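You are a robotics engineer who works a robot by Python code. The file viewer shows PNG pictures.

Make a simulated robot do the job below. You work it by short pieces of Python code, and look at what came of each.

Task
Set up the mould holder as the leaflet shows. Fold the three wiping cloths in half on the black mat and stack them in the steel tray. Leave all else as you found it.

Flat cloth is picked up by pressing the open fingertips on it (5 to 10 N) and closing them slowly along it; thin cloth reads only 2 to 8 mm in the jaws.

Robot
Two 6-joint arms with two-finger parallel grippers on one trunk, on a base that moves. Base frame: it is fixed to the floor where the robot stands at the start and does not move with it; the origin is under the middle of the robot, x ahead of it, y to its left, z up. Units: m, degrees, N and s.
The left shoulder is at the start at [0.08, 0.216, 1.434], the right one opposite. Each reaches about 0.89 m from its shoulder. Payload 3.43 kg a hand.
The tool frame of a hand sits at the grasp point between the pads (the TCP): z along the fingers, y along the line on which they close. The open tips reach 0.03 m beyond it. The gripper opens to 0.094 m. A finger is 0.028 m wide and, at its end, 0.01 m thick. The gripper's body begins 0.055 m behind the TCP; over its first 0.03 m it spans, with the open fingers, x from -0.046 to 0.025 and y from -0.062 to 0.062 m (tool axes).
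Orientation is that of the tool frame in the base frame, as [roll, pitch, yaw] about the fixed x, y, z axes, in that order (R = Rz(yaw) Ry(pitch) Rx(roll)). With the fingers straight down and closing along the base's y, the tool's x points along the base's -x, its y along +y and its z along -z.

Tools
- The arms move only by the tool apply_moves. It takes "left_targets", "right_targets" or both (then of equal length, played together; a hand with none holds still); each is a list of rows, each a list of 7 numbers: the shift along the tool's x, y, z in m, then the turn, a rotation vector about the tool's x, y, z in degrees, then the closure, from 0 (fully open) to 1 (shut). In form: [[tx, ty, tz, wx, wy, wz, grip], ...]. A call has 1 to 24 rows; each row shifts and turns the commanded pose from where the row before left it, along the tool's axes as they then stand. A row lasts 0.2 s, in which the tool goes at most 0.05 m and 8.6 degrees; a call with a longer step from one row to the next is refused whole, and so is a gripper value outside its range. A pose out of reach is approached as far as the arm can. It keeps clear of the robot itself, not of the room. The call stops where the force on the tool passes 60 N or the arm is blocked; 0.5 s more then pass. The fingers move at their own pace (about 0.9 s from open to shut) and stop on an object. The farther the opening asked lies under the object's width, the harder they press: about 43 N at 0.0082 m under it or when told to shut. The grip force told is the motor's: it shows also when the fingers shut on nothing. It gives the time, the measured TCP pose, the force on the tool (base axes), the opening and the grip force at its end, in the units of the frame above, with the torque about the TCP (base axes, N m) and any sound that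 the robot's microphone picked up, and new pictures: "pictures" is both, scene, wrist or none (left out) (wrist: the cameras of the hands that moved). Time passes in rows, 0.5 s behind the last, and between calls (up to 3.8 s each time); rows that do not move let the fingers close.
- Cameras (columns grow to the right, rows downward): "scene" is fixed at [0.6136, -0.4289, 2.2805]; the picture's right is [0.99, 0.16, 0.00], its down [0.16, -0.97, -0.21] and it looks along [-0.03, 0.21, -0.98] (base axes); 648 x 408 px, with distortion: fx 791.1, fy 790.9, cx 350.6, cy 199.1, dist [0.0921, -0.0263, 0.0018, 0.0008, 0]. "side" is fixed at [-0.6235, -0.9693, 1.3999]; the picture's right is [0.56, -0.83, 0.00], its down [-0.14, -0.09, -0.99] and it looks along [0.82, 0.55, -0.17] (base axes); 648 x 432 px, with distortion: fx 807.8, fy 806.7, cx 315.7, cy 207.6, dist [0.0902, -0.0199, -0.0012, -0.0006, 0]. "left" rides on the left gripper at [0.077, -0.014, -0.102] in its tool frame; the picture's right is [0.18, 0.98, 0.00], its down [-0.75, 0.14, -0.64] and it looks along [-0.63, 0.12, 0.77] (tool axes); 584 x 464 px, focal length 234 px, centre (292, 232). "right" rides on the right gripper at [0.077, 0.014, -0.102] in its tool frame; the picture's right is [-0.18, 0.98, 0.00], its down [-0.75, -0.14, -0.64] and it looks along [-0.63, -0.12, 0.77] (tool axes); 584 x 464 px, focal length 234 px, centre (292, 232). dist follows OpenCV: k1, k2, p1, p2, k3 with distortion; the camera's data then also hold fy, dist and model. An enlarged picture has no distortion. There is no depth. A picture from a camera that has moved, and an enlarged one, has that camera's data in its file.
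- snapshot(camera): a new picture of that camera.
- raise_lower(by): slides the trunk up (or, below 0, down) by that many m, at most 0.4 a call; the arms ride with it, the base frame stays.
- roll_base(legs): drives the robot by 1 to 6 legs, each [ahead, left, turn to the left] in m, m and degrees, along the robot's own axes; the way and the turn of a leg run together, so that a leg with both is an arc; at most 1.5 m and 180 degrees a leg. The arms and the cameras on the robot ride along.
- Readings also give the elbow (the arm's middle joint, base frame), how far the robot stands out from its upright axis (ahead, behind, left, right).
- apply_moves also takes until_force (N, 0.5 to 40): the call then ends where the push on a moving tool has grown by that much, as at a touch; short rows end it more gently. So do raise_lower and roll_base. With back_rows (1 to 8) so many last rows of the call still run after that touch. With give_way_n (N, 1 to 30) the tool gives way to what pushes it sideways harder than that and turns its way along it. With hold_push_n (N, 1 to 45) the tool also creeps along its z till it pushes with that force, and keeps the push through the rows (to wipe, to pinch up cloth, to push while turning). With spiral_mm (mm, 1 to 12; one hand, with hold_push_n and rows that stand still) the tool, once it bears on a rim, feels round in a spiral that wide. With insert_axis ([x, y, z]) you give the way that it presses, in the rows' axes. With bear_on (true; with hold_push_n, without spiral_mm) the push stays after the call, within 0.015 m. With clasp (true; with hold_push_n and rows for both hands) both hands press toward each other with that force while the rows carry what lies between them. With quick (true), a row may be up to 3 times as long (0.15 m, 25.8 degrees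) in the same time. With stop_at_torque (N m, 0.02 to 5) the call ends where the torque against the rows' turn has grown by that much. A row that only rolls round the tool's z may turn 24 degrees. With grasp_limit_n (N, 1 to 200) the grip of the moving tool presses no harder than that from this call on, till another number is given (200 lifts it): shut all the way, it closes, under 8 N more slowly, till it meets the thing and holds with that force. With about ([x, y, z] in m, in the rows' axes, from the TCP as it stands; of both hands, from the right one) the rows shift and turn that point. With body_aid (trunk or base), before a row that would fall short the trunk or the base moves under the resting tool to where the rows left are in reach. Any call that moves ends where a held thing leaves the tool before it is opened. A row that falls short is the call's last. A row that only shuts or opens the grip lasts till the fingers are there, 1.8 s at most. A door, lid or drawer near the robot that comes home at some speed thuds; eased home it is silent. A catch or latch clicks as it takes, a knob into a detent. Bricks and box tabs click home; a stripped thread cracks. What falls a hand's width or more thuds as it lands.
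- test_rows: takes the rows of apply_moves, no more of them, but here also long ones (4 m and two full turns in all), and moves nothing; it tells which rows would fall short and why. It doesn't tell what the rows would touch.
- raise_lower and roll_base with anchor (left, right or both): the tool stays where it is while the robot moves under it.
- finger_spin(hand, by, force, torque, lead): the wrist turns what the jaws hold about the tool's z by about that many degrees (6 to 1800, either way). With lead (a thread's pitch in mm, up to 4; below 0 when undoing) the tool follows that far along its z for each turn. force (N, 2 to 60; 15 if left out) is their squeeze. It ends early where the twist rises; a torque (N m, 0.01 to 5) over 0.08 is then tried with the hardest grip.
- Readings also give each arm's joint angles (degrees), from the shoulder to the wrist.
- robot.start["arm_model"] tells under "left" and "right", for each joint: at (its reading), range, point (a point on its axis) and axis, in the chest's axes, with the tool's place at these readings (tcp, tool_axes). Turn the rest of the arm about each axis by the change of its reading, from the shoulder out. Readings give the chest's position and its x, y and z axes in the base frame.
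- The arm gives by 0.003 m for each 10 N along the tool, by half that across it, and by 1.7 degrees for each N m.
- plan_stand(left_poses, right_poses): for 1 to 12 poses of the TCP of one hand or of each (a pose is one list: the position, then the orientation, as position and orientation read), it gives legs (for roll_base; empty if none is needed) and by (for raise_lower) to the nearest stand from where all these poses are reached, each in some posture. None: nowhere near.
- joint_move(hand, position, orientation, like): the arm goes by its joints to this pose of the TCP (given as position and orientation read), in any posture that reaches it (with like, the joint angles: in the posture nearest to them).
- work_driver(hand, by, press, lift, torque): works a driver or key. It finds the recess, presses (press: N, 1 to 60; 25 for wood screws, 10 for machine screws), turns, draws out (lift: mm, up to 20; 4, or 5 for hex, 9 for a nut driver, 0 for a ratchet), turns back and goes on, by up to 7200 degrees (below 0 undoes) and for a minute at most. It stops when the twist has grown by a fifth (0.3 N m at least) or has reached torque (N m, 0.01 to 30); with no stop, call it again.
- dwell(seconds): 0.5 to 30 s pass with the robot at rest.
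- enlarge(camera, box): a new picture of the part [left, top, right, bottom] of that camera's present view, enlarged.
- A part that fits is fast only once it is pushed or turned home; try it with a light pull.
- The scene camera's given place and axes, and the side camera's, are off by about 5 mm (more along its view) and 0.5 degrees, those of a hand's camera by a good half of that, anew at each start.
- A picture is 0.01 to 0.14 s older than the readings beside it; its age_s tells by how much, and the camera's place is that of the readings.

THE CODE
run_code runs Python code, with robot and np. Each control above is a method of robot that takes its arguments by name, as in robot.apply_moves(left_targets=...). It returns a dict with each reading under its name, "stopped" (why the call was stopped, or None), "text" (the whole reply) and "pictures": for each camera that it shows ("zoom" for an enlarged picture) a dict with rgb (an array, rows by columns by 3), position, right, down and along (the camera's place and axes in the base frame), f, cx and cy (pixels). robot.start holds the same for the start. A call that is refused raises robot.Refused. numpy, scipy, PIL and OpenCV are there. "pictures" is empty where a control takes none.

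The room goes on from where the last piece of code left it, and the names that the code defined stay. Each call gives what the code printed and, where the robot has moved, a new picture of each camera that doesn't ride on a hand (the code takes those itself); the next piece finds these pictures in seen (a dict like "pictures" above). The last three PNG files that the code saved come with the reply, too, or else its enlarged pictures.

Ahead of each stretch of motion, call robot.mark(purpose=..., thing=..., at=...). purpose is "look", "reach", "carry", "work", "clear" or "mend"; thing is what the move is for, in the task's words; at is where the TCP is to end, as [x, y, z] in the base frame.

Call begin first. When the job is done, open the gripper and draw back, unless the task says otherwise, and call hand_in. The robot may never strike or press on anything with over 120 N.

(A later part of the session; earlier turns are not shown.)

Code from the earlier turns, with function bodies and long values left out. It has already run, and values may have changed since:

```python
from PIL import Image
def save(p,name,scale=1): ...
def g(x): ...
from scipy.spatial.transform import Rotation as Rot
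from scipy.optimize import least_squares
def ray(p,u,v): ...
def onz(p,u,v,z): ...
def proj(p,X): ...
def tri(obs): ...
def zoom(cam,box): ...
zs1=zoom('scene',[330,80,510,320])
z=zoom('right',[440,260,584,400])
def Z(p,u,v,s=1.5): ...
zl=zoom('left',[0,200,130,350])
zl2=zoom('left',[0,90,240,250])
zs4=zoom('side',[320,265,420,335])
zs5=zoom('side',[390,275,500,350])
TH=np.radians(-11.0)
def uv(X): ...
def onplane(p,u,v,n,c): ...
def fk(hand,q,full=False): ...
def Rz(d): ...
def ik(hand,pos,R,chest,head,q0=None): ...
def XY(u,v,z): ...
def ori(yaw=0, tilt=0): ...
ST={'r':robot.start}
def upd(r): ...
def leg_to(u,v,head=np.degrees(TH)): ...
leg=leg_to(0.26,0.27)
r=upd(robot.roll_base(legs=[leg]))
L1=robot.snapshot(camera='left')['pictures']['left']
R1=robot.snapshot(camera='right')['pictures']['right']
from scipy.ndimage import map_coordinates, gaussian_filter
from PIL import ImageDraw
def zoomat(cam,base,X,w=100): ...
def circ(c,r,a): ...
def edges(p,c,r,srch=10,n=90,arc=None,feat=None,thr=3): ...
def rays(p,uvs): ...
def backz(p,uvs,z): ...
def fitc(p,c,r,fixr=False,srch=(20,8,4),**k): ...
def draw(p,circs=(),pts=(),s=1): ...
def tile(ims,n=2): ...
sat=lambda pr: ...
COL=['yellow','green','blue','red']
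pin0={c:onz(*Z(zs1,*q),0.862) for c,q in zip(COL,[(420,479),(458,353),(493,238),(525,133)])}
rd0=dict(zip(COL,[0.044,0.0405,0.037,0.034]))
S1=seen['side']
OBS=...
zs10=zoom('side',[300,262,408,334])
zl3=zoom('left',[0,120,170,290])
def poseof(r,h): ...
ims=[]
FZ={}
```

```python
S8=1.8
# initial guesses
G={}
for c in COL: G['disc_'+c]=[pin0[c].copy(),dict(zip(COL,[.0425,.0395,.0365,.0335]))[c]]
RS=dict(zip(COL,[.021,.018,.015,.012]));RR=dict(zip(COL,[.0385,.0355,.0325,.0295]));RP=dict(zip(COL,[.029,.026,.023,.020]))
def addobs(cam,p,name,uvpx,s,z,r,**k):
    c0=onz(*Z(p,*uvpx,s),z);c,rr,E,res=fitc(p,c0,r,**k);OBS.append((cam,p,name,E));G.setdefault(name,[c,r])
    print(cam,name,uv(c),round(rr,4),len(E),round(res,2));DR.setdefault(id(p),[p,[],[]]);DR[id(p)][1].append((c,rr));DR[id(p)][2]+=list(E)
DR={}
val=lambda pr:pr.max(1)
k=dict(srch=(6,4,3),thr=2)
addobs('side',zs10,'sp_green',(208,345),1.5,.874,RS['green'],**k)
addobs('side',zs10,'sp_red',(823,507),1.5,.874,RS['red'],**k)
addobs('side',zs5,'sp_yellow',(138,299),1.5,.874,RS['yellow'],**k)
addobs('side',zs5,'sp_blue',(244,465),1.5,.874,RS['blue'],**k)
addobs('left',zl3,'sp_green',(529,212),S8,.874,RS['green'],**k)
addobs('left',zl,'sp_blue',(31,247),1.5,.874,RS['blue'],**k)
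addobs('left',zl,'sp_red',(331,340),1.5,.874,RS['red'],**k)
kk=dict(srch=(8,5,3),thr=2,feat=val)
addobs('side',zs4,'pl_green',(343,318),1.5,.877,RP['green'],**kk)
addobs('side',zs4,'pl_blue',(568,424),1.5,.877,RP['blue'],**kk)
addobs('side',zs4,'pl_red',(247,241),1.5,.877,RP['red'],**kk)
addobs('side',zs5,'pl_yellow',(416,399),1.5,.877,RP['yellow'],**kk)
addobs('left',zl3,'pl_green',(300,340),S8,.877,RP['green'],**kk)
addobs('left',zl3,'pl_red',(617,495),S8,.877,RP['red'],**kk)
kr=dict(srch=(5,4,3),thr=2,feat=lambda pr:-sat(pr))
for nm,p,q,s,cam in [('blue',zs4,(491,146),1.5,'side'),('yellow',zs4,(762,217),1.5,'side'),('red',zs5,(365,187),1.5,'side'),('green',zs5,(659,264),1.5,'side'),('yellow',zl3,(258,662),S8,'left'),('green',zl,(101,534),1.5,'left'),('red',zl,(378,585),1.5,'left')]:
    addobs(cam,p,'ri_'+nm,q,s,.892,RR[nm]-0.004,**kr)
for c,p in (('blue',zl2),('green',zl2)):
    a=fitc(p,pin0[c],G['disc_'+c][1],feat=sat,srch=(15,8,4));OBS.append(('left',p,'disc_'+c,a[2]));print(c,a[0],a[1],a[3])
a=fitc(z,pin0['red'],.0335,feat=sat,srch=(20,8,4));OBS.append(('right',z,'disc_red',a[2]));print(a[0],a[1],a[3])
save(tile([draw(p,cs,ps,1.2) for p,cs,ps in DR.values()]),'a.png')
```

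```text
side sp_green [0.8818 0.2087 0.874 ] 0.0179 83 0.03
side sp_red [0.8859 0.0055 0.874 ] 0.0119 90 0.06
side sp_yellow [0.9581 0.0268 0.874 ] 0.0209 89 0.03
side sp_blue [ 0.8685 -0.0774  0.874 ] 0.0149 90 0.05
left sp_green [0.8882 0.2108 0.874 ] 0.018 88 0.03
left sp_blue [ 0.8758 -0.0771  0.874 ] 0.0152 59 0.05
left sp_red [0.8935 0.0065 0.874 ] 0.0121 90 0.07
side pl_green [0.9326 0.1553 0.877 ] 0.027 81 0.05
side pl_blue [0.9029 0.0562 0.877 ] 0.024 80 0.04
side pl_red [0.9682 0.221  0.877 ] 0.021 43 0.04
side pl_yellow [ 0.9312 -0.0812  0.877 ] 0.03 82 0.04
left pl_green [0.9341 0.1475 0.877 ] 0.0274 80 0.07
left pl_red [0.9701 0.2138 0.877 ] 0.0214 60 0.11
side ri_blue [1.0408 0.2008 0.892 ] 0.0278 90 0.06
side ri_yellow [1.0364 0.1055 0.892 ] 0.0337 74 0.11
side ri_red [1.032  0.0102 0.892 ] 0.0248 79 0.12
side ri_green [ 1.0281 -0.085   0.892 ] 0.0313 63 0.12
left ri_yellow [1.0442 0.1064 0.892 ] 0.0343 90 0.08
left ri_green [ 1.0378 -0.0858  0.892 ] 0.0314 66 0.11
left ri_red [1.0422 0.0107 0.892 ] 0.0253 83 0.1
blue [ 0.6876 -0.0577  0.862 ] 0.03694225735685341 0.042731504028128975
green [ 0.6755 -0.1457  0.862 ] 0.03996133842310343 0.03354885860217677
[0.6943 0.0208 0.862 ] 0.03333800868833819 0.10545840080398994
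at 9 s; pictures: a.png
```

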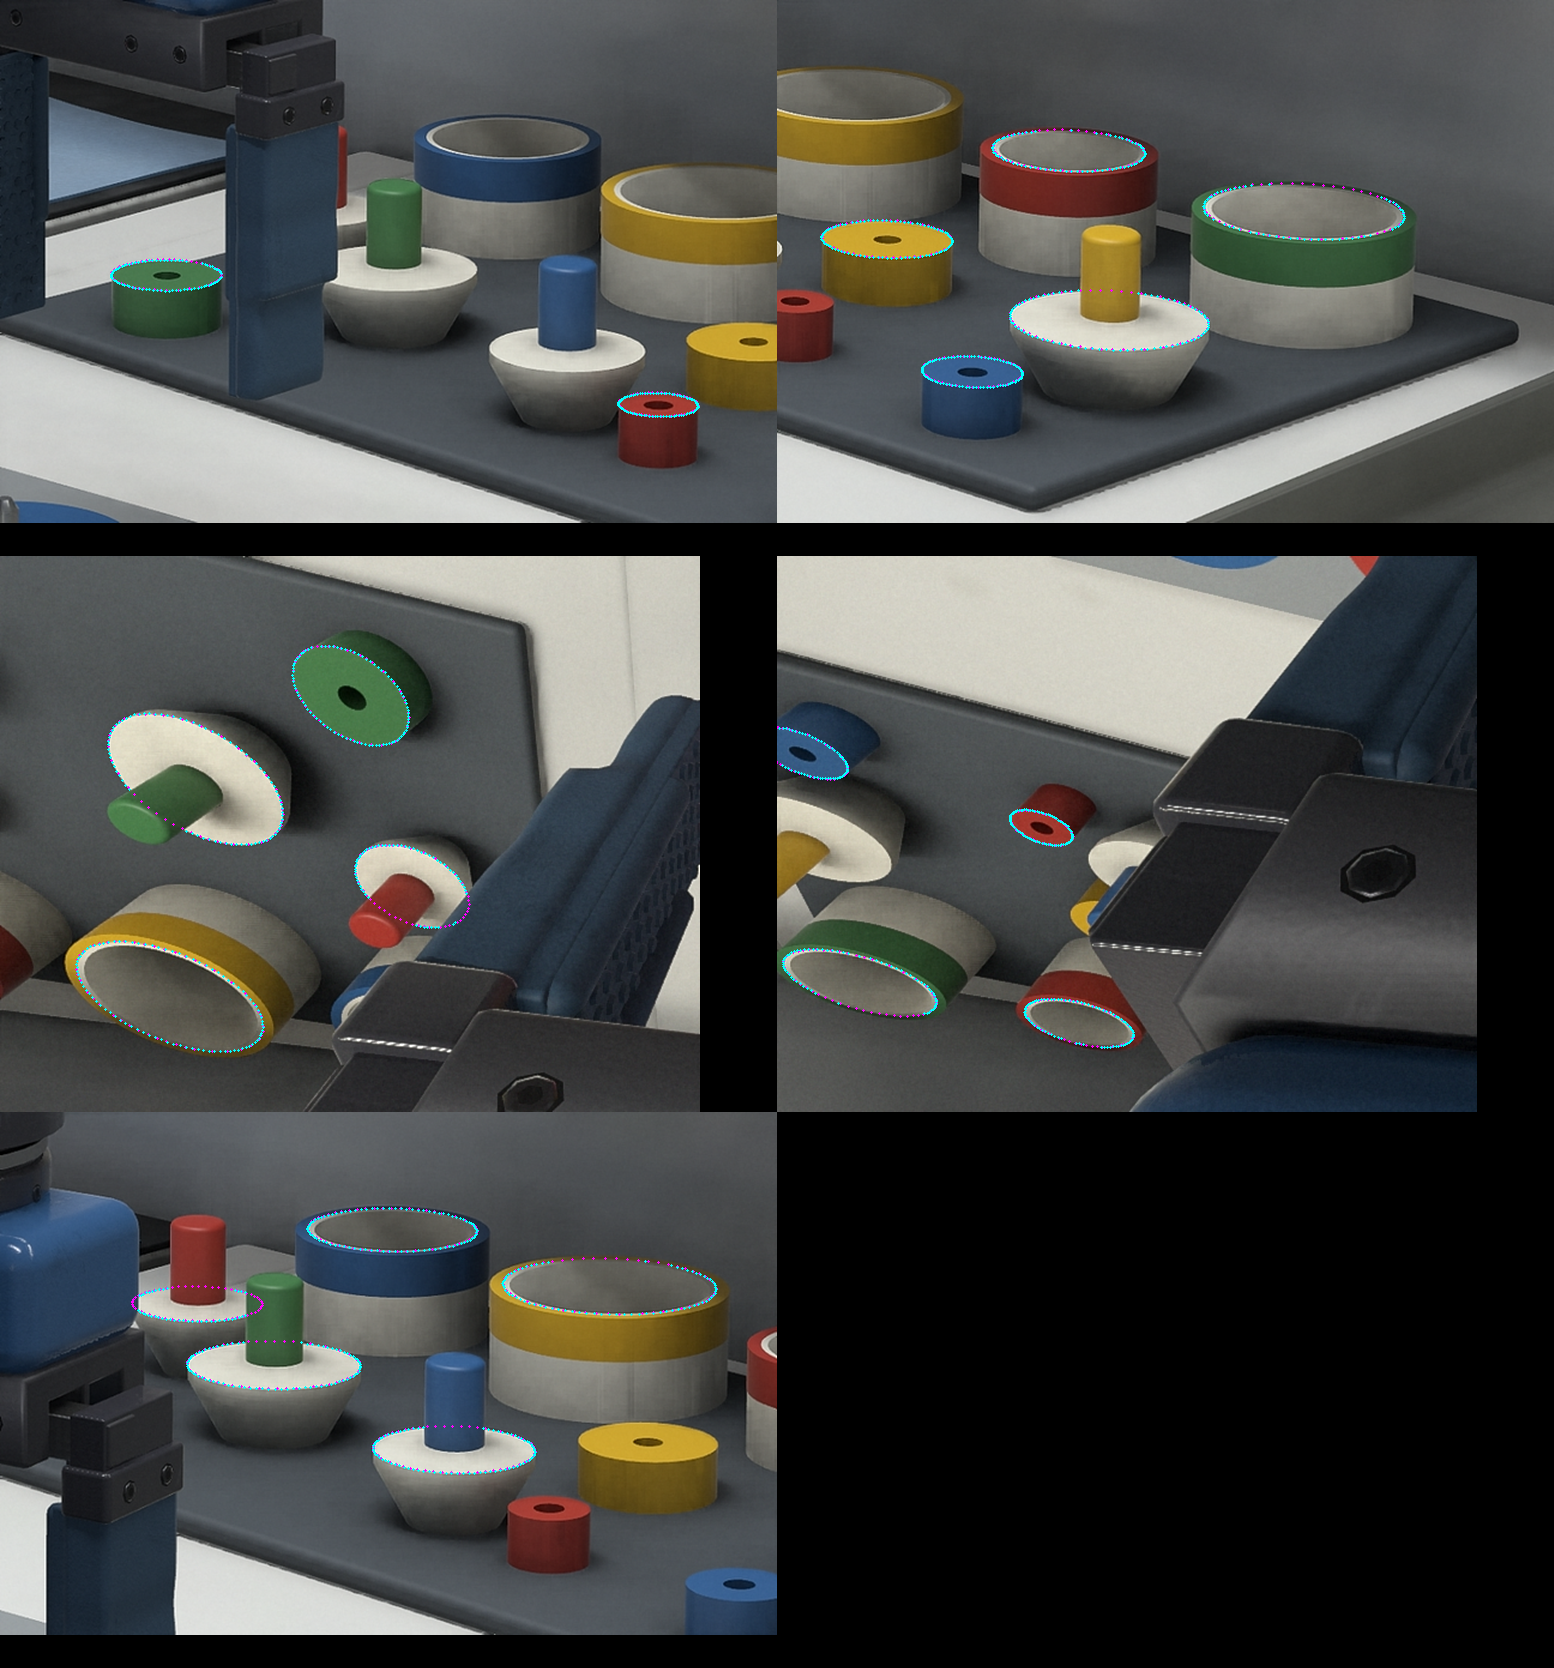

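```python
CAL={c:np.zeros(6) for c in ('right','left','side','scene')}
def corr(p,x):
    A=np.array([p['right'],p['down'],p['along']]).T
    u_,_,vt=np.linalg.svd(A);A=u_@vt
    A2=A@Rot.from_rotvec(x[:3]).as_matrix();q=dict(p)
    q['position']=np.array(p['position'])+A@x[3:];q['right'],q['down'],q['along']=A2.T
    return q
def C(cam,p): return corr(p,CAL[cam])
sx=1.4
def T_(u,v): return ((u+.5)/sx-.5,(v+.5)/sx-.5)
FO=[('right',-1,1,T_(471,47)),('right',-1,-1,T_(589,316)),('right',1,1,T_(1109-817.6,50)),('right',1,-1,T_(1105-817.6,366)),
    ('left',-1,1,T_(524,711-649.6)),('left',-1,-1,T_(531,1027-649.6)),('left',1,1,T_(1216-817.6,711-649.6)),('left',1,-1,T_(1089-817.6,990-649.6))]
POSE1={h:poseof(ST['r'],h) for h in ('left','right')}
SCR={'right':[(318,607),(422,596),(699,566),(825,552)],'left':[(323,571),(464,585),(768,617),(881,629)]}
B1={'right':R1,'left':L1}
def bundle(OBS,verbose=True):
    names=sorted({o[2] for o in OBS});cams=list(CAL);groups=sorted({n.split('_')[0] for n in names})
    key=lambda o:(o[0],tuple(np.round(o[1]['position'],4)))
    views=sorted({key(o) for o in OBS if o[0] in('left','right')})
    x0=np.r_[np.concatenate([CAL[c] for c in cams]),np.concatenate([[G[n][0][0],G[n][0][1],G[n][1]] for n in names]),[[G[n][0][2] for n in names if n.startswith(g_+'_')][0] for g_ in groups],.0125,.0469,.03,.022,.028,.048,-.062,np.zeros(6*len(views))]
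    n1=24;n2=n1+3*len(names);n3=n2+len(groups);n4=n3+7
    sub=[o[3][::max(1,len(o[3])//24)] for o in OBS]
    def f(x):
        res=[];cal={c:x[6*i:6*i+6] for i,c in enumerate(cams)}
        for c in cams:
            s=(0.006,0.003) if c in('left','right') else (0.009,0.006)
            res+=[cal[c][:3]/s[0],cal[c][3:]/s[1]]
        vv=x[n4:].reshape(-1,6);res+=[(vv[:,:3]/0.0015).ravel(),(vv[:,3:]/0.0005).ravel()]
        for o,E in zip(OBS,sub):
            cam,p,n,_=o;d=cal[cam]+(vv[views.index(key(o))] if cam in('left','right') else 0);q=corr(p,d)
            i=names.index(n);cx,cy,r=x[n1+3*i:n1+3*i+3];zc=x[n2+groups.index(n.split('_')[0])]
            Q=backz(q,E,zc);a=np.arctan2(Q[:,1]-cy,Q[:,0]-cx);Pp=proj(q,circ((cx,cy,zc),r,a));Tn=proj(q,circ((cx,cy,zc),r,a+1e-3))-Pp;Tn/=np.linalg.norm(Tn,axis=1)[:,None]
            res.append(((E-Pp)[:,0]*Tn[:,1]-(E-Pp)[:,1]*Tn[:,0])/1.5)
        w,y,zt,xs,y1,y2,zs=x[n3:n4];res.append([(w-.0125)/.001,(y-.0469)/.0005,(zt-.03)/.0007])
        for h,sg,xx,px in FO:
            p,R=POSE1[h];res.append((proj(corr(FZ[h,sg],cal[h]),p+R@np.array([xx*w,sg*y,zt]))-px)/2.5)
        for h in SCR:
            p,R=POSE1[h]
            for yy,px in zip((-y2,-y1,y1,y2),SCR[h]): res.append((proj(corr(B1[h],cal[h]),p+R@np.array([xs,yy,zs]))-(np.array(px)+.5)/2+.5)/1.0)
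        return np.concatenate([np.ravel(a) for a in res])
    s=least_squares(f,x0,loss='soft_l1',x_scale=1e-3,max_nfev=30);x=s.x
    sd=np.sqrt(np.diag(np.linalg.inv(s.jac.T@s.jac)))
    for i,c in enumerate(cams):
        CAL[c]=x[6*i:6*i+6]
        if verbose: print(c,np.degrees(CAL[c][:3]),CAL[c][3:]*1000)
    for i,n in enumerate(names):
        G[n]=[np.array([x[n1+3*i],x[n1+3*i+1],x[n2+groups.index(n.split('_')[0])]]),x[n1+3*i+2]]
        if verbose: print(n,uv(G[n][0]),round(G[n][1],4),np.round(sd[n1+3*i:n1+3*i+2]*1000,1))
    print('cost',s.cost,len(s.fun),'finger',x[n3:n4],'zsd',sd[n2:n3]*1000)
    if verbose: print(np.round(x[n4:].reshape(-1,6)*1000,1))
import time;t0=time.time();bundle(OBS);print(time.time()-t0)
```

```text
right [ 0.0542 -0.1822 -0.2381] [ 0.0452  0.5969 -4.6053]
left [ 0.2033 -0.0471  0.1317] [-0.4275 -1.1406  1.6208]
side [0.0572 0.0362 0.0063] [ 1.8457  2.9557 -2.8165]
scene [ 0.0369 -0.0861 -0.2867] [-0.038  -0.3303  1.1089]
disc_blue [0.6831 0.0746 0.8612] 0.0367 [0.9 0.5]
disc_green [ 0.6879 -0.0134  0.8612] 0.0396 [0.9 0.6]
disc_red [0.6787 0.1566 0.8612] 0.0337 [0.9 0.5]
disc_yellow [ 0.693  -0.107   0.8612] 0.0426 [0.9 0.7]
pl_blue [0.9007 0.0501 0.8771] 0.024 [1.3 0.8]
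pl_green [0.9306 0.1493 0.8771] 0.0271 [1.3 0.7]
pl_red [0.9663 0.2149 0.8771] 0.0211 [1.4 0.7]
pl_yellow [ 0.9286 -0.0872  0.8771] 0.03 [1.4 0.9]
ri_blue [1.0467 0.2016 0.8894] 0.028 [1.6 0.9]
ri_green [ 1.033  -0.0858  0.8894] 0.0313 [1.6 1. ]
ri_red [1.0374 0.0101 0.8894] 0.025 [1.6 0.9]
ri_yellow [1.0422 0.1059 0.8894] 0.034 [1.6 0.9]
sp_blue [ 0.8733 -0.0778  0.8711] 0.015 [1.2 0.8]
sp_green [0.8873 0.2098 0.8711] 0.018 [1.2 0.6]
sp_red [0.891  0.0055 0.8711] 0.012 [1.2 0.7]
sp_yellow [0.9636 0.027  0.8711] 0.021 [1.4 0.8]
cost 11.179979270678519 1122 finger [ 0.0135  0.0469  0.03    0.0239  0.0212  0.0387 -0.0622] zsd [1.569  1.5905 1.6178 1.5816]
[[ 0.3 -0.   0.1  0.  -0.1 -0.1]
 [ 0.1 -0.1  0.2 -0.1  0.1  0.1]
 [-0.2  0.1  0.1  0.   0.  -0. ]
 [ 0.   0.2 -0.1  0.2  0.   0. ]]
11.324027299880981
at 9 s; pictures: none, as the robot has not moved
```

```python
ZM=0.855;ZP=0.861
RP=dict(zip(COL,[.030,.027,.024,.021]));RR=dict(zip(COL,[.0385,.0355,.0325,.0295]))
OBJ={}
for c in COL:
    OBJ['sp_'+c]=np.r_[G['sp_'+c][0][:2],ZM];OBJ['pl_'+c]=np.r_[G['pl_'+c][0][:2],ZM];OBJ['ri_'+c]=np.r_[G['ri_'+c][0][:2],ZM]
def cyls(n,b):
    k,c=n.split('_')
    if k=='sp': return [(b,RS[c],0,.016)]
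    if k=='ri': return [(b,RR[c],0,.0345)]
    return [(b,RP[c],.015,.022),(b,RP[c]-.003,.008,.015),(b,RP[c]-.007,0,.008),(b,.008,.022,.051)]
def dcyl(P,cy):
    b,r,z0,z1=cy;dr=np.linalg.norm(P[:,:2]-b[:2],axis=1)-r;dz=np.maximum(b[2]+z0-P[:,2],P[:,2]-b[2]-z1)
    return np.min(np.where((dr<0)&(dz<0),np.maximum(dr,dz),np.hypot(np.maximum(dr,0),np.maximum(dz,0))))
def boxpts(x,y,z_,st=.004):
    ax=[np.linspace(a,b,max(2,int(abs(b-a)/st)+1)) for a,b in (x,y,z_)]
    M=np.stack(np.meshgrid(*ax,indexing='ij'),-1);m=np.ones(M.shape[:3],bool);m[1:-1,1:-1,1:-1]=False
    return M[m]
from functools import lru_cache
@lru_cache(None)
def handpts(op,hand='right'):
    o=op/2;P=[]
    for s in(-1,1):
        P+=[boxpts((-.014,.014),(s*o,s*(o+.010)),(.003,.03)),boxpts((-.015,.015),(s*o,s*(o+.014)),(-.055,.003))]
    P+=[boxpts((-.025,.025),(-.062,.062),(-.12,-.055),.008),boxpts((-.046,-.025),(-.025,.025),(-.085,-.055),.008)]
    cy=.014 if hand=='right' else -.014
    P+=[boxpts((.06,.097),(cy-.02,cy+.02),(-.125,-.088),.008)]
    return np.vstack(P)
def shelfd(W,r=.04):
    w=uv(W);d=[]
    for lo,hi in [((.902,-.18,1.165),(1.13,.295,1.6)),((.92,-.155,1.15),(1.13,-.12,1.17)),((.92,.245,1.15),(1.13,.285,1.17)),((1.10,-.155,1.05),(1.13,-.12,1.17)),((1.10,.245,1.05),(1.13,.285,1.17)),((1.115,-2,0),(2,2,2))]:
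        d.append(np.linalg.norm(np.maximum(np.maximum(np.array(lo)-w,w-np.array(hi)),0))-r)
    return min(d)
def clear(p,R,op,skip=(),held=None,objs=None):
    P=handpts(round(op,3))@R.T+p
    if held is not None: P=np.vstack([P,held@R.T+p])
    ds={n:min(dcyl(P,cy) for cy in cyls(n,b)) for n,b in (objs or OBJ).items() if n not in skip and np.linalg.norm(b[:2]-p[:2])<.25}
    n=min(ds,key=ds.get) if ds else None
    return (ds[n] if ds else 1),n,shelfd(p-.205*R[:,2])
def gpose(b,yaw,tilt,zlow,off):
    # lowest finger corner zlow above the part's bottom; part axis 'off' ahead of that corner
    R=ori(yaw,tilt);f=Rz(np.degrees(TH)+yaw)@np.array([1,0,0]);c=R@np.array([.014,0,.03])
    return np.array(b)+np.array([0,0,zlow])-off*f-c,R
CH=lambda zc:np.r_[ST['r']['chest position'][:2],zc]
for n in ['sp_red','sp_yellow','sp_blue','sp_green']:
    op=2*RS[n[3:]]+.010
    for tilt in (10,18,26):
        row=[]
        for yaw in range(-90,91,15):
            p,R=gpose(OBJ[n],yaw,tilt,.003,.008);d,m,s=clear(p,R,op,[n]);row.append('%d:%.0f/%.0f'%(yaw,d*1000,s*1000))
        print(n,tilt,' '.join(row))
```

```text
sp_red 10 -90:10/34 -75:6/36 -60:-1/39 -45:-2/41 -30:-3/44 -15:-3/46 0:-3/46 15:-3/46 30:-3/44 45:-2/41 60:2/39 75:7/36 90:4/34
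sp_red 18 -90:7/40 -75:3/44 -60:-2/51 -45:-3/59 -30:-3/65 -15:-3/70 0:-3/71 15:-3/70 30:-3/65 45:-1/59 60:2/51 75:8/44 90:4/40
sp_red 26 -90:4/50 -75:1/57 -60:-4/68 -45:-3/81 -30:-3/92 -15:-3/99 0:-3/101 15:-3/99 30:-3/92 45:-1/81 60:3/68 75:8/57 90:4/45
sp_yellow 10 -90:4/33 -75:4/33 -60:8/33 -45:15/33 -30:23/33 -15:31/33 0:26/33 15:18/33 30:10/33 45:5/33 60:4/33 75:6/33 90:3/33
sp_yellow 18 -90:5/39 -75:6/39 -60:9/39 -45:16/39 -30:24/39 -15:30/39 0:23/39 15:15/39 30:8/39 45:5/39 60:6/39 75:6/39 90:4/39
sp_yellow 26 -90:4/50 -75:4/50 -60:8/50 -45:17/50 -30:24/53 -15:24/56 0:19/57 15:11/56 30:5/53 45:3/50 60:6/50 75:7/50 90:4/49
sp_blue 10 -90:-3/39 -75:-3/42 -60:-3/47 -45:-2/51 -30:5/54 -15:10/56 0:8/57 15:3/56 30:-2/54 45:-3/51 60:-3/47 75:-3/41 90:-3/35
sp_blue 18 -90:-3/44 -75:-3/52 -60:-3/61 -45:-1/70 -30:5/78 -15:11/83 0:9/84 15:4/83 30:-2/78 45:-3/70 60:-3/61 75:-3/51 90:-3/39
sp_blue 26 -90:-3/54 -75:-3/65 -60:-3/79 -45:-0/93 -30:5/105 -15:11/113 0:10/116 15:4/113 30:-1/105 45:-3/93 60:-3/79 75:-3/65 90:-3/51
sp_green 10 -90:16/27 -75:23/32 -60:21/37 -45:22/42 -30:22/46 -15:15/48 0:10/48 15:11/48 30:14/46 45:12/43 60:11/40 75:14/37 90:22/35
sp_green 18 -90:16/32 -75:24/41 -60:21/52 -45:22/61 -30:22/68 -15:15/72 0:10/74 15:11/72 30:14/68 45:12/61 60:9/53 75:11/45 90:18/41
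sp_green 26 -90:18/45 -75:24/57 -60:21/70 -45:23/83 -30:24/94 -15:16/102 0:11/104 15:11/102 30:14/94 45:11/83 60:7/70 75:8/58 90:14/51
at 9 s; pictures: none, as the robot has not moved
```

```python
HEAD=-10.0
def pin(c): return np.r_[G['disc_'+c][0][:2],ZP]
for zc in (1.27,1.30):
    print('chest',zc)
    def chk(n,p,R,h='right'):
        q,e,pts=ik(h,p,R,CH(zc),HEAD);print('  ',n,np.round(q),round(e,4),'elbow',np.round(uv(pts[3]),2))
    for n,yaw,tl in [('sp_yellow',-10,26),('sp_green',-25,26),('sp_blue',-10,26),('sp_red',78,22)]:
        p,R=gpose(OBJ[n],yaw,tl,.003,.008);chk(n,p,R)
        for yw in (0,-20,20):
            p,R=gpose(pin(n[3:])+[0,0,.03],yw,tl,.003,.008);chk('    pin %d'%yw,p,R)
    for n,yaw,tl in [('ri_yellow',0,33),('ri_green',0,33),('ri_blue',10,33),('ri_red',0,33)]:
        p,R=gpose(OBJ[n],yaw,tl,.012,.008);chk(n,p,R)
        p,R=gpose(pin(n[3:])+[0,0,.05],0,tl,.012,.008);chk('    pin',p,R)
    chk('left',XY(.86,.43,1.0),ori(0,30),'left')
for n in ['ri_yellow','ri_green','ri_blue','ri_red']:
    op=min(.094,2*RR[n[3:]]+.010);row=[]
    for yaw in range(-40,41,10):
        p,R=gpose(OBJ[n],yaw,33,.012,.008);d,m,s=clear(p,R,op,[n]+['sp_'+c for c in COL]);row.append('%d:%.0f%s/%.0f'%(yaw,d*1000,m[:4],s*1000))
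    print(n,' '.join(row))
```

```text
chest 1.27
   sp_yellow [ -1.  36.   0.  74.  -5. -85.  11.] 0.0 elbow [0.56 0.03 1.  ]
       pin 0 [  27.    4.    0.  131.   12. -111.  -19.] 0.0 elbow [0.37 0.   0.91]
       pin -20 [  20.    3.    0.  133.   -0. -110.    1.] 0.0 elbow [0.37 0.01 0.91]
       pin 20 [  31.    7.    0.  128.   22. -115.  -38.] 0.0014 elbow [ 0.38 -0.01  0.91]
   sp_green [-24.  33.   0.  80. -20. -95.  45.] 0.0 elbow [0.52 0.12 0.99]
       pin 0 [   9.   -1.    0.  137.    4. -110.   -6.] 0.0 elbow [0.35 0.02 0.91]
       pin -20 [   2.   -0.    0.  136.   -9. -111.   14.] 0.0 elbow [0.35 0.03 0.91]
       pin 20 [  16.    1.    0.  135.   16. -113.  -26.] 0.0 elbow [0.36 0.02 0.91]
   sp_blue [ 12.  23.   0.  96.   0. -93.  -1.] 0.0 elbow [ 0.49 -0.01  0.95]
       pin 0 [  -9.   -1.    0.  137.   -5. -111.    7.] 0.0 elbow [0.34 0.03 0.91]
       pin -20 [ -15.    1.    0.  135.  -16. -114.   27.] 0.0 elbow [0.35 0.04 0.91]
       pin 20 [  -2.   -1.    0.  137.    8. -111.  -13.] 0.0 elbow [0.34 0.03 0.91]
   sp_red [  11.   39.    0.   70.   23. -107.  -81.] 0.0 elbow [ 0.57 -0.02  1.01]
       pin 0 [ -24.    4.    0.  132.  -10. -115.   19.] 0.0027 elbow [0.37 0.05 0.91]
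       pin -20 [ -28.    5.    0.  130.  -19. -115.   38.] 0.0126 elbow [0.37 0.06 0.91]
       pin 20 [ -18.    4.    0.  133.    0. -115.   -1.] 0.0 elbow [0.37 0.05 0.91]
   ri_yellow [ -6.  47.   0.  53.  -4. -68.   8.] 0.0 elbow [0.6  0.06 1.05]
       pin [  29.    3.    0.  137.   16. -109.  -19.] 0.0 elbow [0.36 0.   0.91]
   ri_green [ 12.  46.   0.  55.   6. -69. -11.] 0.0 elbow [ 0.6  -0.03  1.05]
       pin [  10.   -2.    0.  143.    5. -108.   -6.] 0.0 elbow [0.34 0.02 0.91]
   ri_blue [-13.  53.   0.  42.  -2. -62.   5.] 0.0 elbow [0.61 0.1  1.08]
       pin [ -10.   -3.    0.  143.   -6. -108.    7.] 0.0 elbow [0.33 0.03 0.91]
   ri_red [  3.  45.   0.  57.   1. -69.  -2.] 0.0 elbow [0.6  0.02 1.04]
       pin [ -27.    1.    0.  139.  -16. -109.   19.] 0.0 elbow [0.35 0.05 0.91]
   left [  -5.   29.    0.  108.   -2. -107.    3.] 0.0 elbow [0.51 0.45 0.97]
chest 1.3
   sp_yellow [ -1.  35.   0.  71.  -5. -80.  11.] 0.0 elbow [0.55 0.03 1.02]
       pin 0 [  27.    1.    0.  128.   11. -105.  -20.] 0.0 elbow [0.35 0.01 0.94]
       pin -20 [  20.   -0.    0.  130.   -0. -104.    1.] 0.0 elbow [0.35 0.02 0.94]
       pin 20 [  31.    4.    0.  125.   21. -110.  -40.] 0.0 elbow [ 0.37 -0.    0.94]
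   sp_green [-24.  32.   0.  77. -20. -91.  46.] 0.0 elbow [0.51 0.12 1.01]
       pin 0 [   9.   -4.    0.  134.    4. -104.   -7.] 0.0 elbow [0.32 0.03 0.94]
       pin -20 [   2.   -3.    0.  133.   -8. -105.   15.] 0.0 elbow [0.33 0.03 0.94]
       pin 20 [  16.   -2.    0.  132.   15. -107.  -27.] 0.0 elbow [0.34 0.02 0.94]
   sp_blue [ 12.  22.   0.  93.   0. -89.  -1.] 0.0 elbow [ 0.48 -0.    0.98]
       pin 0 [  -9.   -4.    0.  134.   -4. -104.    8.] 0.0 elbow [0.32 0.03 0.94]
       pin -20 [ -15.   -2.    0.  132.  -16. -108.   28.] 0.0 elbow [0.33 0.03 0.94]
       pin 20 [  -2.   -4.    0.  134.    8. -105.  -14.] 0.0 elbow [0.32 0.03 0.94]
   sp_red [  11.   38.    0.   66.   23. -103.  -83.] 0.0 elbow [ 0.56 -0.02  1.04]
       pin 0 [ -24.    1.    0.  129.  -10. -110.   20.] 0.0 elbow [0.35 0.05 0.94]
       pin -20 [ -28.    4.    0.  126.  -18. -114.   39.] 0.0 elbow [0.37 0.06 0.94]
       pin 20 [ -18.    0.    0.  130.    0. -109.   -1.] 0.0 elbow [0.35 0.04 0.94]
   ri_yellow [ -6.  47.   0.  48.  -5. -62.   8.] 0.0 elbow [0.6  0.06 1.08]
       pin [  29.   -1.    0.  134.   15. -103.  -20.] 0.0 elbow [0.34 0.01 0.94]
   ri_green [ 12.  46.   0.  50.   7. -64. -12.] 0.0 elbow [ 0.59 -0.03  1.08]
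       pin [  10.   -6.    0.  140.    5. -101.   -7.] 0.0 elbow [0.31 0.03 0.94]
   ri_blue [-13.  54.   0.  35.  -3. -56.   5.] 0.0 elbow [0.62 0.1  1.11]
       pin [ -10.   -7.    0.  140.   -6. -101.    8.] 0.0 elbow [0.31 0.03 0.94]
   ri_red [  3.  45.   0.  53.   1. -64.  -2.] 0.0 elbow [0.59 0.02 1.07]
       pin [ -27.   -3.    0.  136.  -15. -103.   21.] 0.0 elbow [0.33 0.04 0.94]
   left [  -5.   26.    0.  106.   -2. -102.    3.] 0.0 elbow [0.5  0.45 0.99]
ri_yellow -40:6ri_b/53 -30:2ri_b/53 -20:2ri_b/53 -10:6ri_b/53 0:10ri_b/53 10:7ri_r/53 20:4ri_r/53 30:6ri_r/53 40:12ri_r/53
ri_green -40:10ri_r/53 -30:7ri_r/53 -20:8ri_r/53 -10:12ri_r/53 0:16ri_r/46 10:14ri_r/40 20:14ri_r/38 30:18ri_r/38 40:24ri_r/39
ri_blue -40:13ri_y/38 -30:9ri_y/38 -20:7ri_y/38 -10:9ri_y/41 0:8ri_y/50 10:4ri_y/53 20:1ri_y/53 30:2ri_y/53 40:6ri_y/53
ri_red -40:5ri_y/53 -30:4ri_y/53 -20:5ri_y/53 -10:9ri_y/53 0:13ri_y/53 10:10ri_g/53 20:7ri_g/53 30:7ri_g/53 40:10ri_g/53
at 9 s; pictures: none, as the robot has not moved
```

```python
from scipy.spatial.transform import Slerp
GR={'left':0.,'right':0.}
def gv(op): return float(np.clip(1-op/0.094,0,1))
def cur(h): return poseof(ST['r'],h)
def dense(h,wps,blend=.03,start=None):
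    # wps: (pos,R or None,grip or None); rounded corners
    p0,R0_=start if start is not None else cur(h)
    Ps=[p0]+[np.array(w[0],float) for w in wps];Rs=[R0_]+[w[1] for w in wps];Gs=[GR[h]]+[w[2] if len(w)>2 else None for w in wps]
    n=len(Ps);L=np.r_[0,np.cumsum([max(np.linalg.norm(Ps[i+1]-Ps[i]),1e-4) for i in range(n-1)])]
    if Rs[-1] is None: Rs[-1]=[a for a in Rs if a is not None][-1]
    if Gs[-1] is None: Gs[-1]=[a for a in Gs if a is not None][-1]
    s=np.unique(np.r_[np.linspace(0,L[-1],400)]);P=np.stack([np.interp(s,L,[p[k] for p in Ps]) for k in range(3)],1)
    for i in range(1,n-1):
        b=min(blend,.5*(L[i]-L[i-1]),.5*(L[i+1]-L[i]));m=np.abs(s-L[i])<b;t=((s[m]-L[i]+b)/(2*b))[:,None]
        A=Ps[i]+(Ps[i-1]-Ps[i])*b/(L[i]-L[i-1]);B=Ps[i]+(Ps[i+1]-Ps[i])*b/(L[i+1]-L[i])
        P[m]=(1-t)**2*A+2*t*(1-t)*Ps[i]+t*t*B
    ir=[i for i in range(n) if Rs[i] is not None];RR_=Slerp(L[ir],Rot.from_matrix([Rs[i] for i in ir]))(np.clip(s,0,L[-1]))
    ig=[i for i in range(n) if Gs[i] is not None];Gq=np.interp(s,L[ig],[Gs[i] for i in ig])
    return P,RR_,Gq
def metric(D,v,w):
    P,RR_,Gq=D;dp=np.linalg.norm(np.diff(P,axis=0),axis=1)/v;dr=np.degrees((RR_[:-1].inv()*RR_[1:]).magnitude())/w
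    return np.r_[0,np.cumsum(np.maximum(dp,dr)+1e-9)]
def prof(n,e0,e1):
    w=np.ones(n)
    for k,a in enumerate(e0[:n//2]): w[k]=min(w[k],a)
    for k,a in enumerate(e1[:(n+1)//2]): w[n-1-k]=min(w[n-1-k],a)
    return w
def sample(D,v=.036,w=7.5,n=None,e0=(.4,.75),e1=(.25,.5,.8)):
    m=metric(D,v,w)
    if n is None:
        n=1
        while prof(n,e0,e1).sum()<m[-1]: n+=1
    t=np.r_[0,np.cumsum(prof(n,e0,e1))];t=t/t[-1]*m[-1];P,RR_,Gq=D
    Pn=np.stack([np.interp(t,m,P[:,k]) for k in range(3)],1);Rn=Slerp(m,RR_)(np.clip(t,0,m[-1])).as_matrix();Gn=np.interp(t,m,Gq)
    return Pn,Rn,Gn
def torows(S):
    Pn,Rn,Gn=S
    return [[*map(float,Rn[i].T@(Pn[i+1]-Pn[i])),*map(float,np.degrees(Rot.from_matrix(Rn[i].T@Rn[i+1]).as_rotvec())),float(np.clip(Gn[i+1],0,1))] for i in range(len(Pn)-1)]
def report(r,hs=('right',)):
    for h in hs:
        p,R=poseof(r,h);print(h,'uv',uv(p),'ori',r[h+'_orientation'],'F',r[h+'_contact_force'],'open',r[h+'_opening'],'gf',r[h+'_grip_force'])
    ex=[l for l in r['text'].split('\n') if not l.startswith(('t:','left_','right_','trunk tr','robot x','stands','chest','stops so'))]
    print('t',r['t'],'chest z',r['chest position'][2],'stopped:',r['stopped'],ex)
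def check(D,skip=(),held=None,op=None):
    P,RR_,Gq=D;Rm=RR_.as_matrix();o=[clear(P[i],Rm[i],op or .094*(1-Gq[i]),skip,held)+(i,) for i in list(range(0,len(P),10))+[len(P)-1]]
    a=min(o,key=lambda x:x[0]);b=min(o,key=lambda x:x[2]);print('clearance %.1f mm to %s at %d; shelf %.1f mm at %d'%(a[0]*1000,a[1],a[3],b[2]*1000,b[3]));return a[0],b[2]
def run(rows,extra=None,**kw):
    # rows: dict hand->rows
    n=len(next(iter(rows.values())));k=(n+23)//24;sz=(n+k-1)//k
    for i in range(0,n,sz):
        r=upd(robot.apply_moves(**{h+'_targets':a[i:i+sz] for h,a in rows.items()},**kw))
        for h,a in rows.items(): GR[h]=a[i:i+sz][-1][6]
        if r['stopped']: break
    report(r,tuple(rows));return r
def move(h,wps,blend=.03,tail=(),v=.036,w=7.5,e0=(.4,.75),e1=(.25,.5,.8),**kw):
    rows=torows(sample(dense(h,wps,blend),v,w,e0=e0,e1=e1))+[[0,0,0,0,0,0,g_] for g_ in tail]
    return run({h:rows},**kw)
def move2(wl,wr,blend=.03,v=.036,w=7.5,e0=(.4,.75),e1=(.25,.5,.8),**kw):
    Dl,Dr=dense('left',wl,blend),dense('right',wr,blend);n=max(len(sample(D,v,w,e0=e0,e1=e1)[0]) for D in (Dl,Dr))-1
    return run({'left':torows(sample(Dl,v,w,n,e0,e1)),'right':torows(sample(Dr,v,w,n,e0,e1))},**kw)
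def snap(c): return robot.snapshot(camera=c)['pictures'][c]
# record the cloth table from the present view first
ZC0=[zoom('left',b) for b in ([220,0,584,290],[400,130,584,340])]
ZC1=zoom('side',[40,230,330,350])
wr=[(XY(.90,.035,.96),ori(-10,26),gv(.056))];wl=[(XY(.85,.43,1.0),ori(0,30),0.)]
check(dense('right',wr))
robot.mark(purpose='reach',thing='yellow spacer',at=wr[0][0].tolist())
move2(wl,wr)
r=upd(robot.raise_lower(by=-0.125,anchor='both'));report(r,('left','right'))
R2=snap('right');save(R2,'a.png',2)
```

```text
clearance 21.5 mm to pl_blue at 390; shelf 52.8 mm at 399
left uv [0.8483 0.429  1.0013] ori [-179.9, 30.0, 168.8] F [1.1, -1.3, -1.0] open 0.0938 gf 0.0
right uv [0.8986 0.0337 0.9605] ori [179.7, 25.9, 158.9] F [-1.4, 0.7, 0.8] open 0.0561 gf 0.1
t 11.2 chest z 1.4343 stopped: None ["left joints allow a turn about the tool's z of: [170.0, -160.0]", "right joints allow a turn about the tool's z of: [160.0, -180.0]"]
left uv [0.8486 0.429  1.0015] ori [-179.9, 30.0, 168.8] F [-0.4, -0.2, -1.2] open 0.0938 gf 0.0
right uv [0.8987 0.034  0.9614] ori [179.7, 26.0, 159.0] F [-0.7, 0.3, 1.0] open 0.0561 gf 0.0
t 13.4 chest z 1.3105 stopped: None []
at 13 s; pictures: scene, side, a.png
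```

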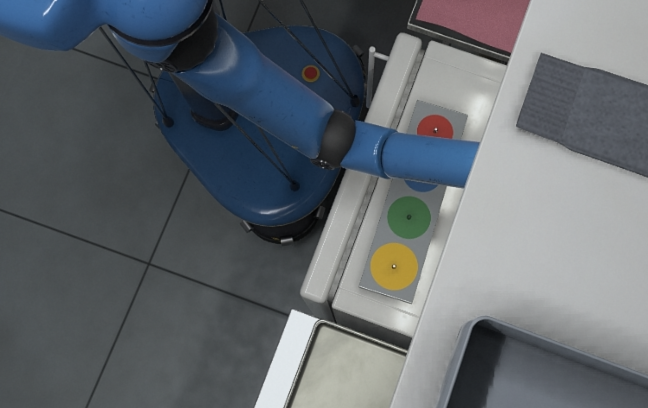

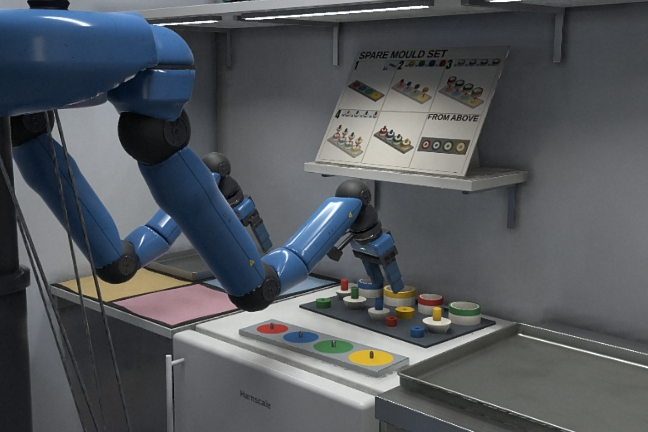

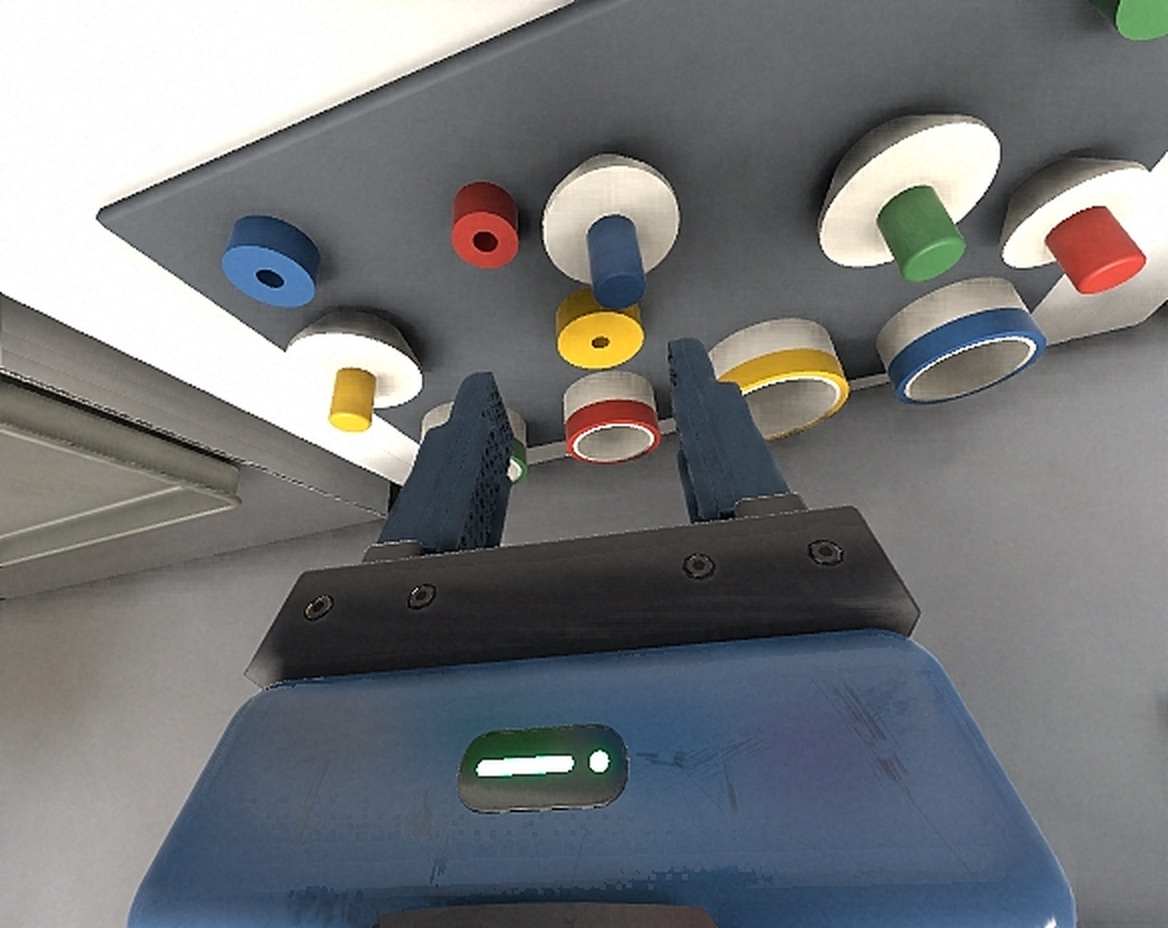

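```python
FK={'sp':dict(srch=(14,6,3),thr=2),'pl':dict(srch=(14,6,3),thr=2,feat=val),'ri':dict(srch=(8,5,3),thr=2,feat=lambda pr:-sat(pr)),'disc':dict(srch=(20,8,4),feat=sat)}
def observe(cam,B,names,w=100,add=True,show=True):
    ims=[];out={}
    for n in names:
        zz=zoomat(cam,C(cam,B),G[n][0],w if cam!='side' else 108);q=C(cam,zz)
        c,rr,E,res=fitc(q,G[n][0],G[n][1],**FK[n.split('_')[0]]);out[n]=(c,rr)
        print(n,'d(mm)',np.round(uv(c-G[n][0])[:2]*1000,1),'r',round(rr,4),round(G[n][1],4),len(E),round(res,2))
        if add and res<.2 and len(E)>30: OBS.append((cam,zz,n,E))
        ims.append(draw(q,[(c,rr)],E))
    if show: save(tile(ims,3 if len(ims)>4 else 2),'a.png',.8)
    return out
observe('right',R2,['sp_blue','sp_red','sp_yellow','pl_blue','pl_green','pl_red','pl_yellow','ri_red','ri_blue'],110)
bundle(OBS)
```

```text
sp_blue d(mm) [ 1.6 -1.4] r 0.0151 0.015 90 0.0
sp_red d(mm) [ 1.8 -0.9] r 0.0121 0.012 90 0.0
sp_yellow d(mm) [ 2.2 -0.8] r 0.0211 0.021 90 0.0
pl_blue d(mm) [ 1.  -0.3] r 0.025 0.024 32 0.14
pl_green d(mm) [2.4 0.2] r 0.0272 0.0271 79 0.04
pl_red d(mm) [2.7 0.8] r 0.0211 0.0211 73 0.03
pl_yellow d(mm) [ 2.  -1.4] r 0.0301 0.03 59 0.01
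ri_red d(mm) [ 2.7 -0.7] r 0.0251 0.025 90 0.0
ri_blue d(mm) [3.5 0.8] r 0.0283 0.028 90 0.07
right [ 0.0142 -0.2012 -0.2465] [ 0.099   0.8296 -6.3359]
left [ 0.1871 -0.0137  0.0962] [-0.5166 -0.8488  0.0153]
side [0.0767 0.0453 0.0045] [ 1.1453  2.082  -2.7574]
scene [ 0.0563 -0.1035 -0.2725] [-0.2212 -0.3861  0.3203]
disc_blue [0.6824 0.0745 0.8629] 0.0367 [0.8 0.4]
disc_green [ 0.6872 -0.0134  0.8629] 0.0396 [0.8 0.5]
disc_red [0.678  0.1564 0.8629] 0.0337 [0.9 0.4]
disc_yellow [ 0.6922 -0.1071  0.8629] 0.0426 [0.9 0.7]
pl_blue [0.8992 0.0505 0.8788] 0.0247 [1.1 0.6]
pl_green [0.9303 0.1494 0.8788] 0.027 [1.1 0.5]
pl_red [0.9659 0.2151 0.8788] 0.021 [1.2 0.5]
pl_yellow [ 0.928  -0.0871  0.8788] 0.0299 [1.1 0.8]
ri_blue [1.0464 0.2018 0.891 ] 0.028 [1.4 0.6]
ri_green [ 1.0325 -0.0856  0.891 ] 0.0313 [1.3 0.9]
ri_red [1.0368 0.0103 0.891 ] 0.025 [1.3 0.7]
ri_yellow [1.0418 0.1061 0.891 ] 0.034 [1.4 0.7]
sp_blue [ 0.8727 -0.0777  0.8728] 0.015 [1.  0.7]
sp_green [0.8868 0.2098 0.8728] 0.018 [1.1 0.5]
sp_red [0.8904 0.0054 0.8728] 0.012 [1.  0.6]
sp_yellow [0.963  0.027  0.8728] 0.0209 [1.2 0.6]
cost 34.101463272314476 1392 finger [ 0.0136  0.0474  0.0298  0.0241  0.0215  0.0392 -0.0632] zsd [1.3426 1.314  1.3139 1.318 ]
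[[ 0.5 -0.2  0.1  0.  -0.1 -0.2]
 [-0.1  0.1  0.1 -0.2  0.2  0.1]
 [-0.3  0.1  0.2  0.   0.1 -0. ]
 [-0.   0.1  0.2  0.   0.2  0.1]
 [ 0.2 -0.  -0.5  0.1 -0.4 -0.2]]
at 13 s; pictures: a.png
```

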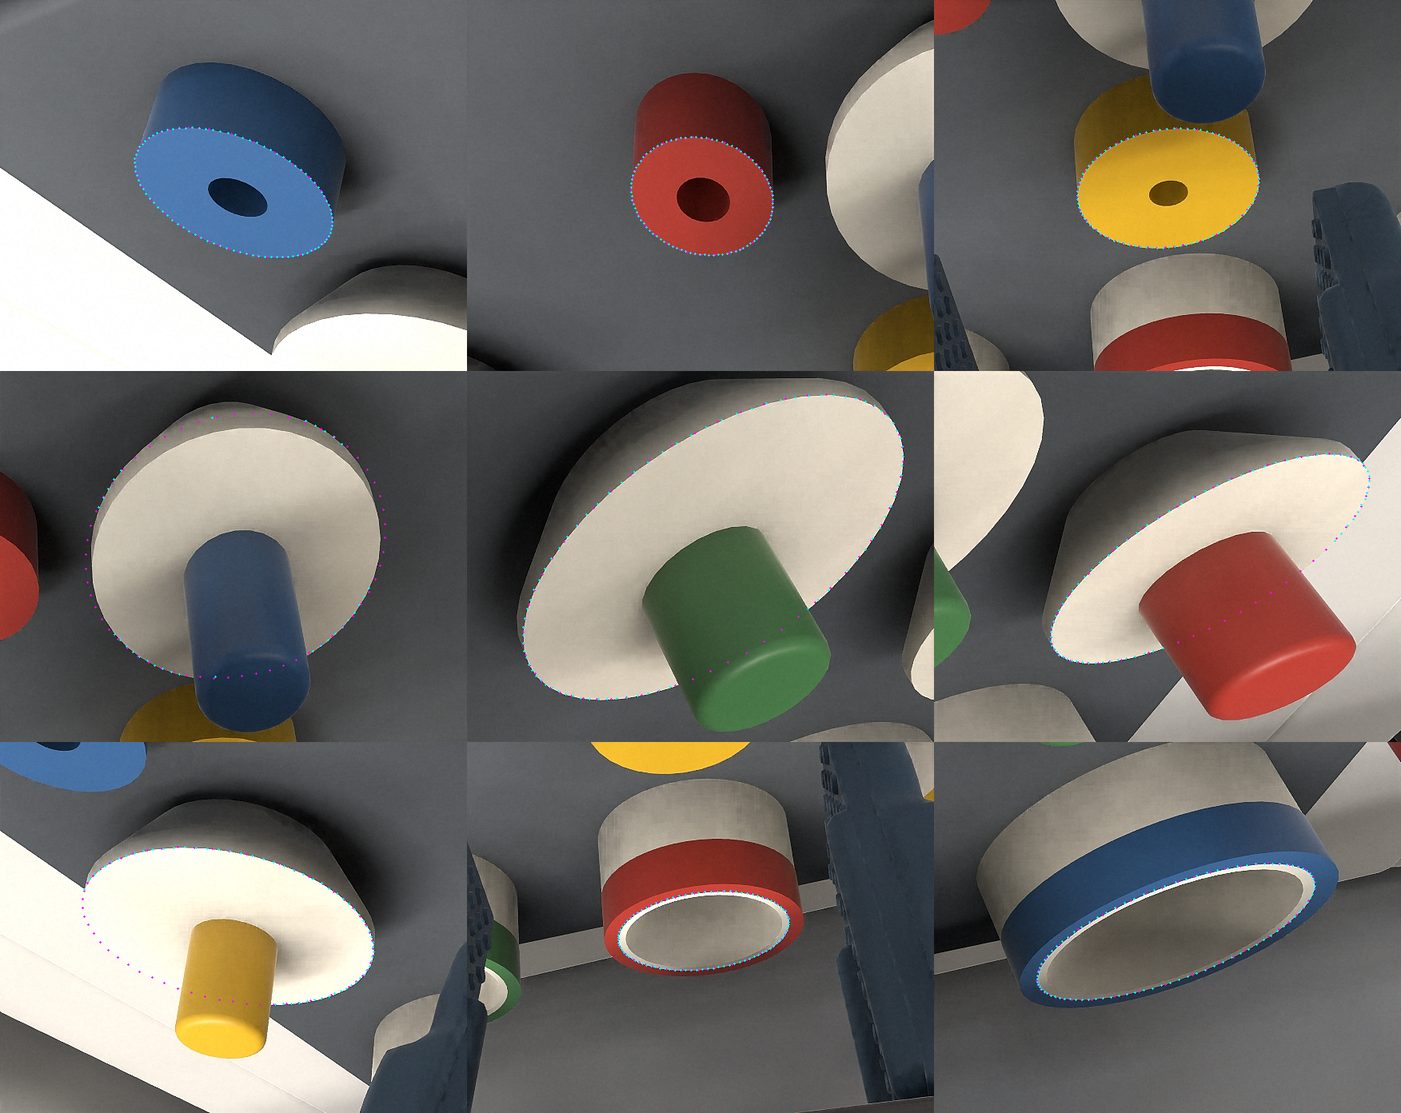

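```python
OBS=[o for o in OBS if not(o[0]=='right' and o[2]=='pl_blue')]
p,R=cur('right');POSE2=(p,R);ims=[];FZ2={}
for sgn in(-1,1):
    zz=zoomat('right',R2,p+R@np.array([0,sgn*0.031,0.012]),98);FZ2[sgn]=zz
    pts=[proj(C('right',zz),p+R@np.array([x,sgn*(.0561/2+.0005),.0298])) for x in (-.0136,.0136)];print(sgn,(np.array(pts)+.5)*1.4-.5+[817.6*(sgn>0),0])
    q=dict(zz);q['rgb']=g(zz);ims.append(draw(q,pts=pts))
save(tile(ims),'a.png',1.4)
```

```text
-1 [[546.0272 318.3639]
 [450.2774  43.1934]]
1 [[1157.0152  353.6925]
 [1134.4226   53.9764]]
at 13 s; pictures: a.png
```

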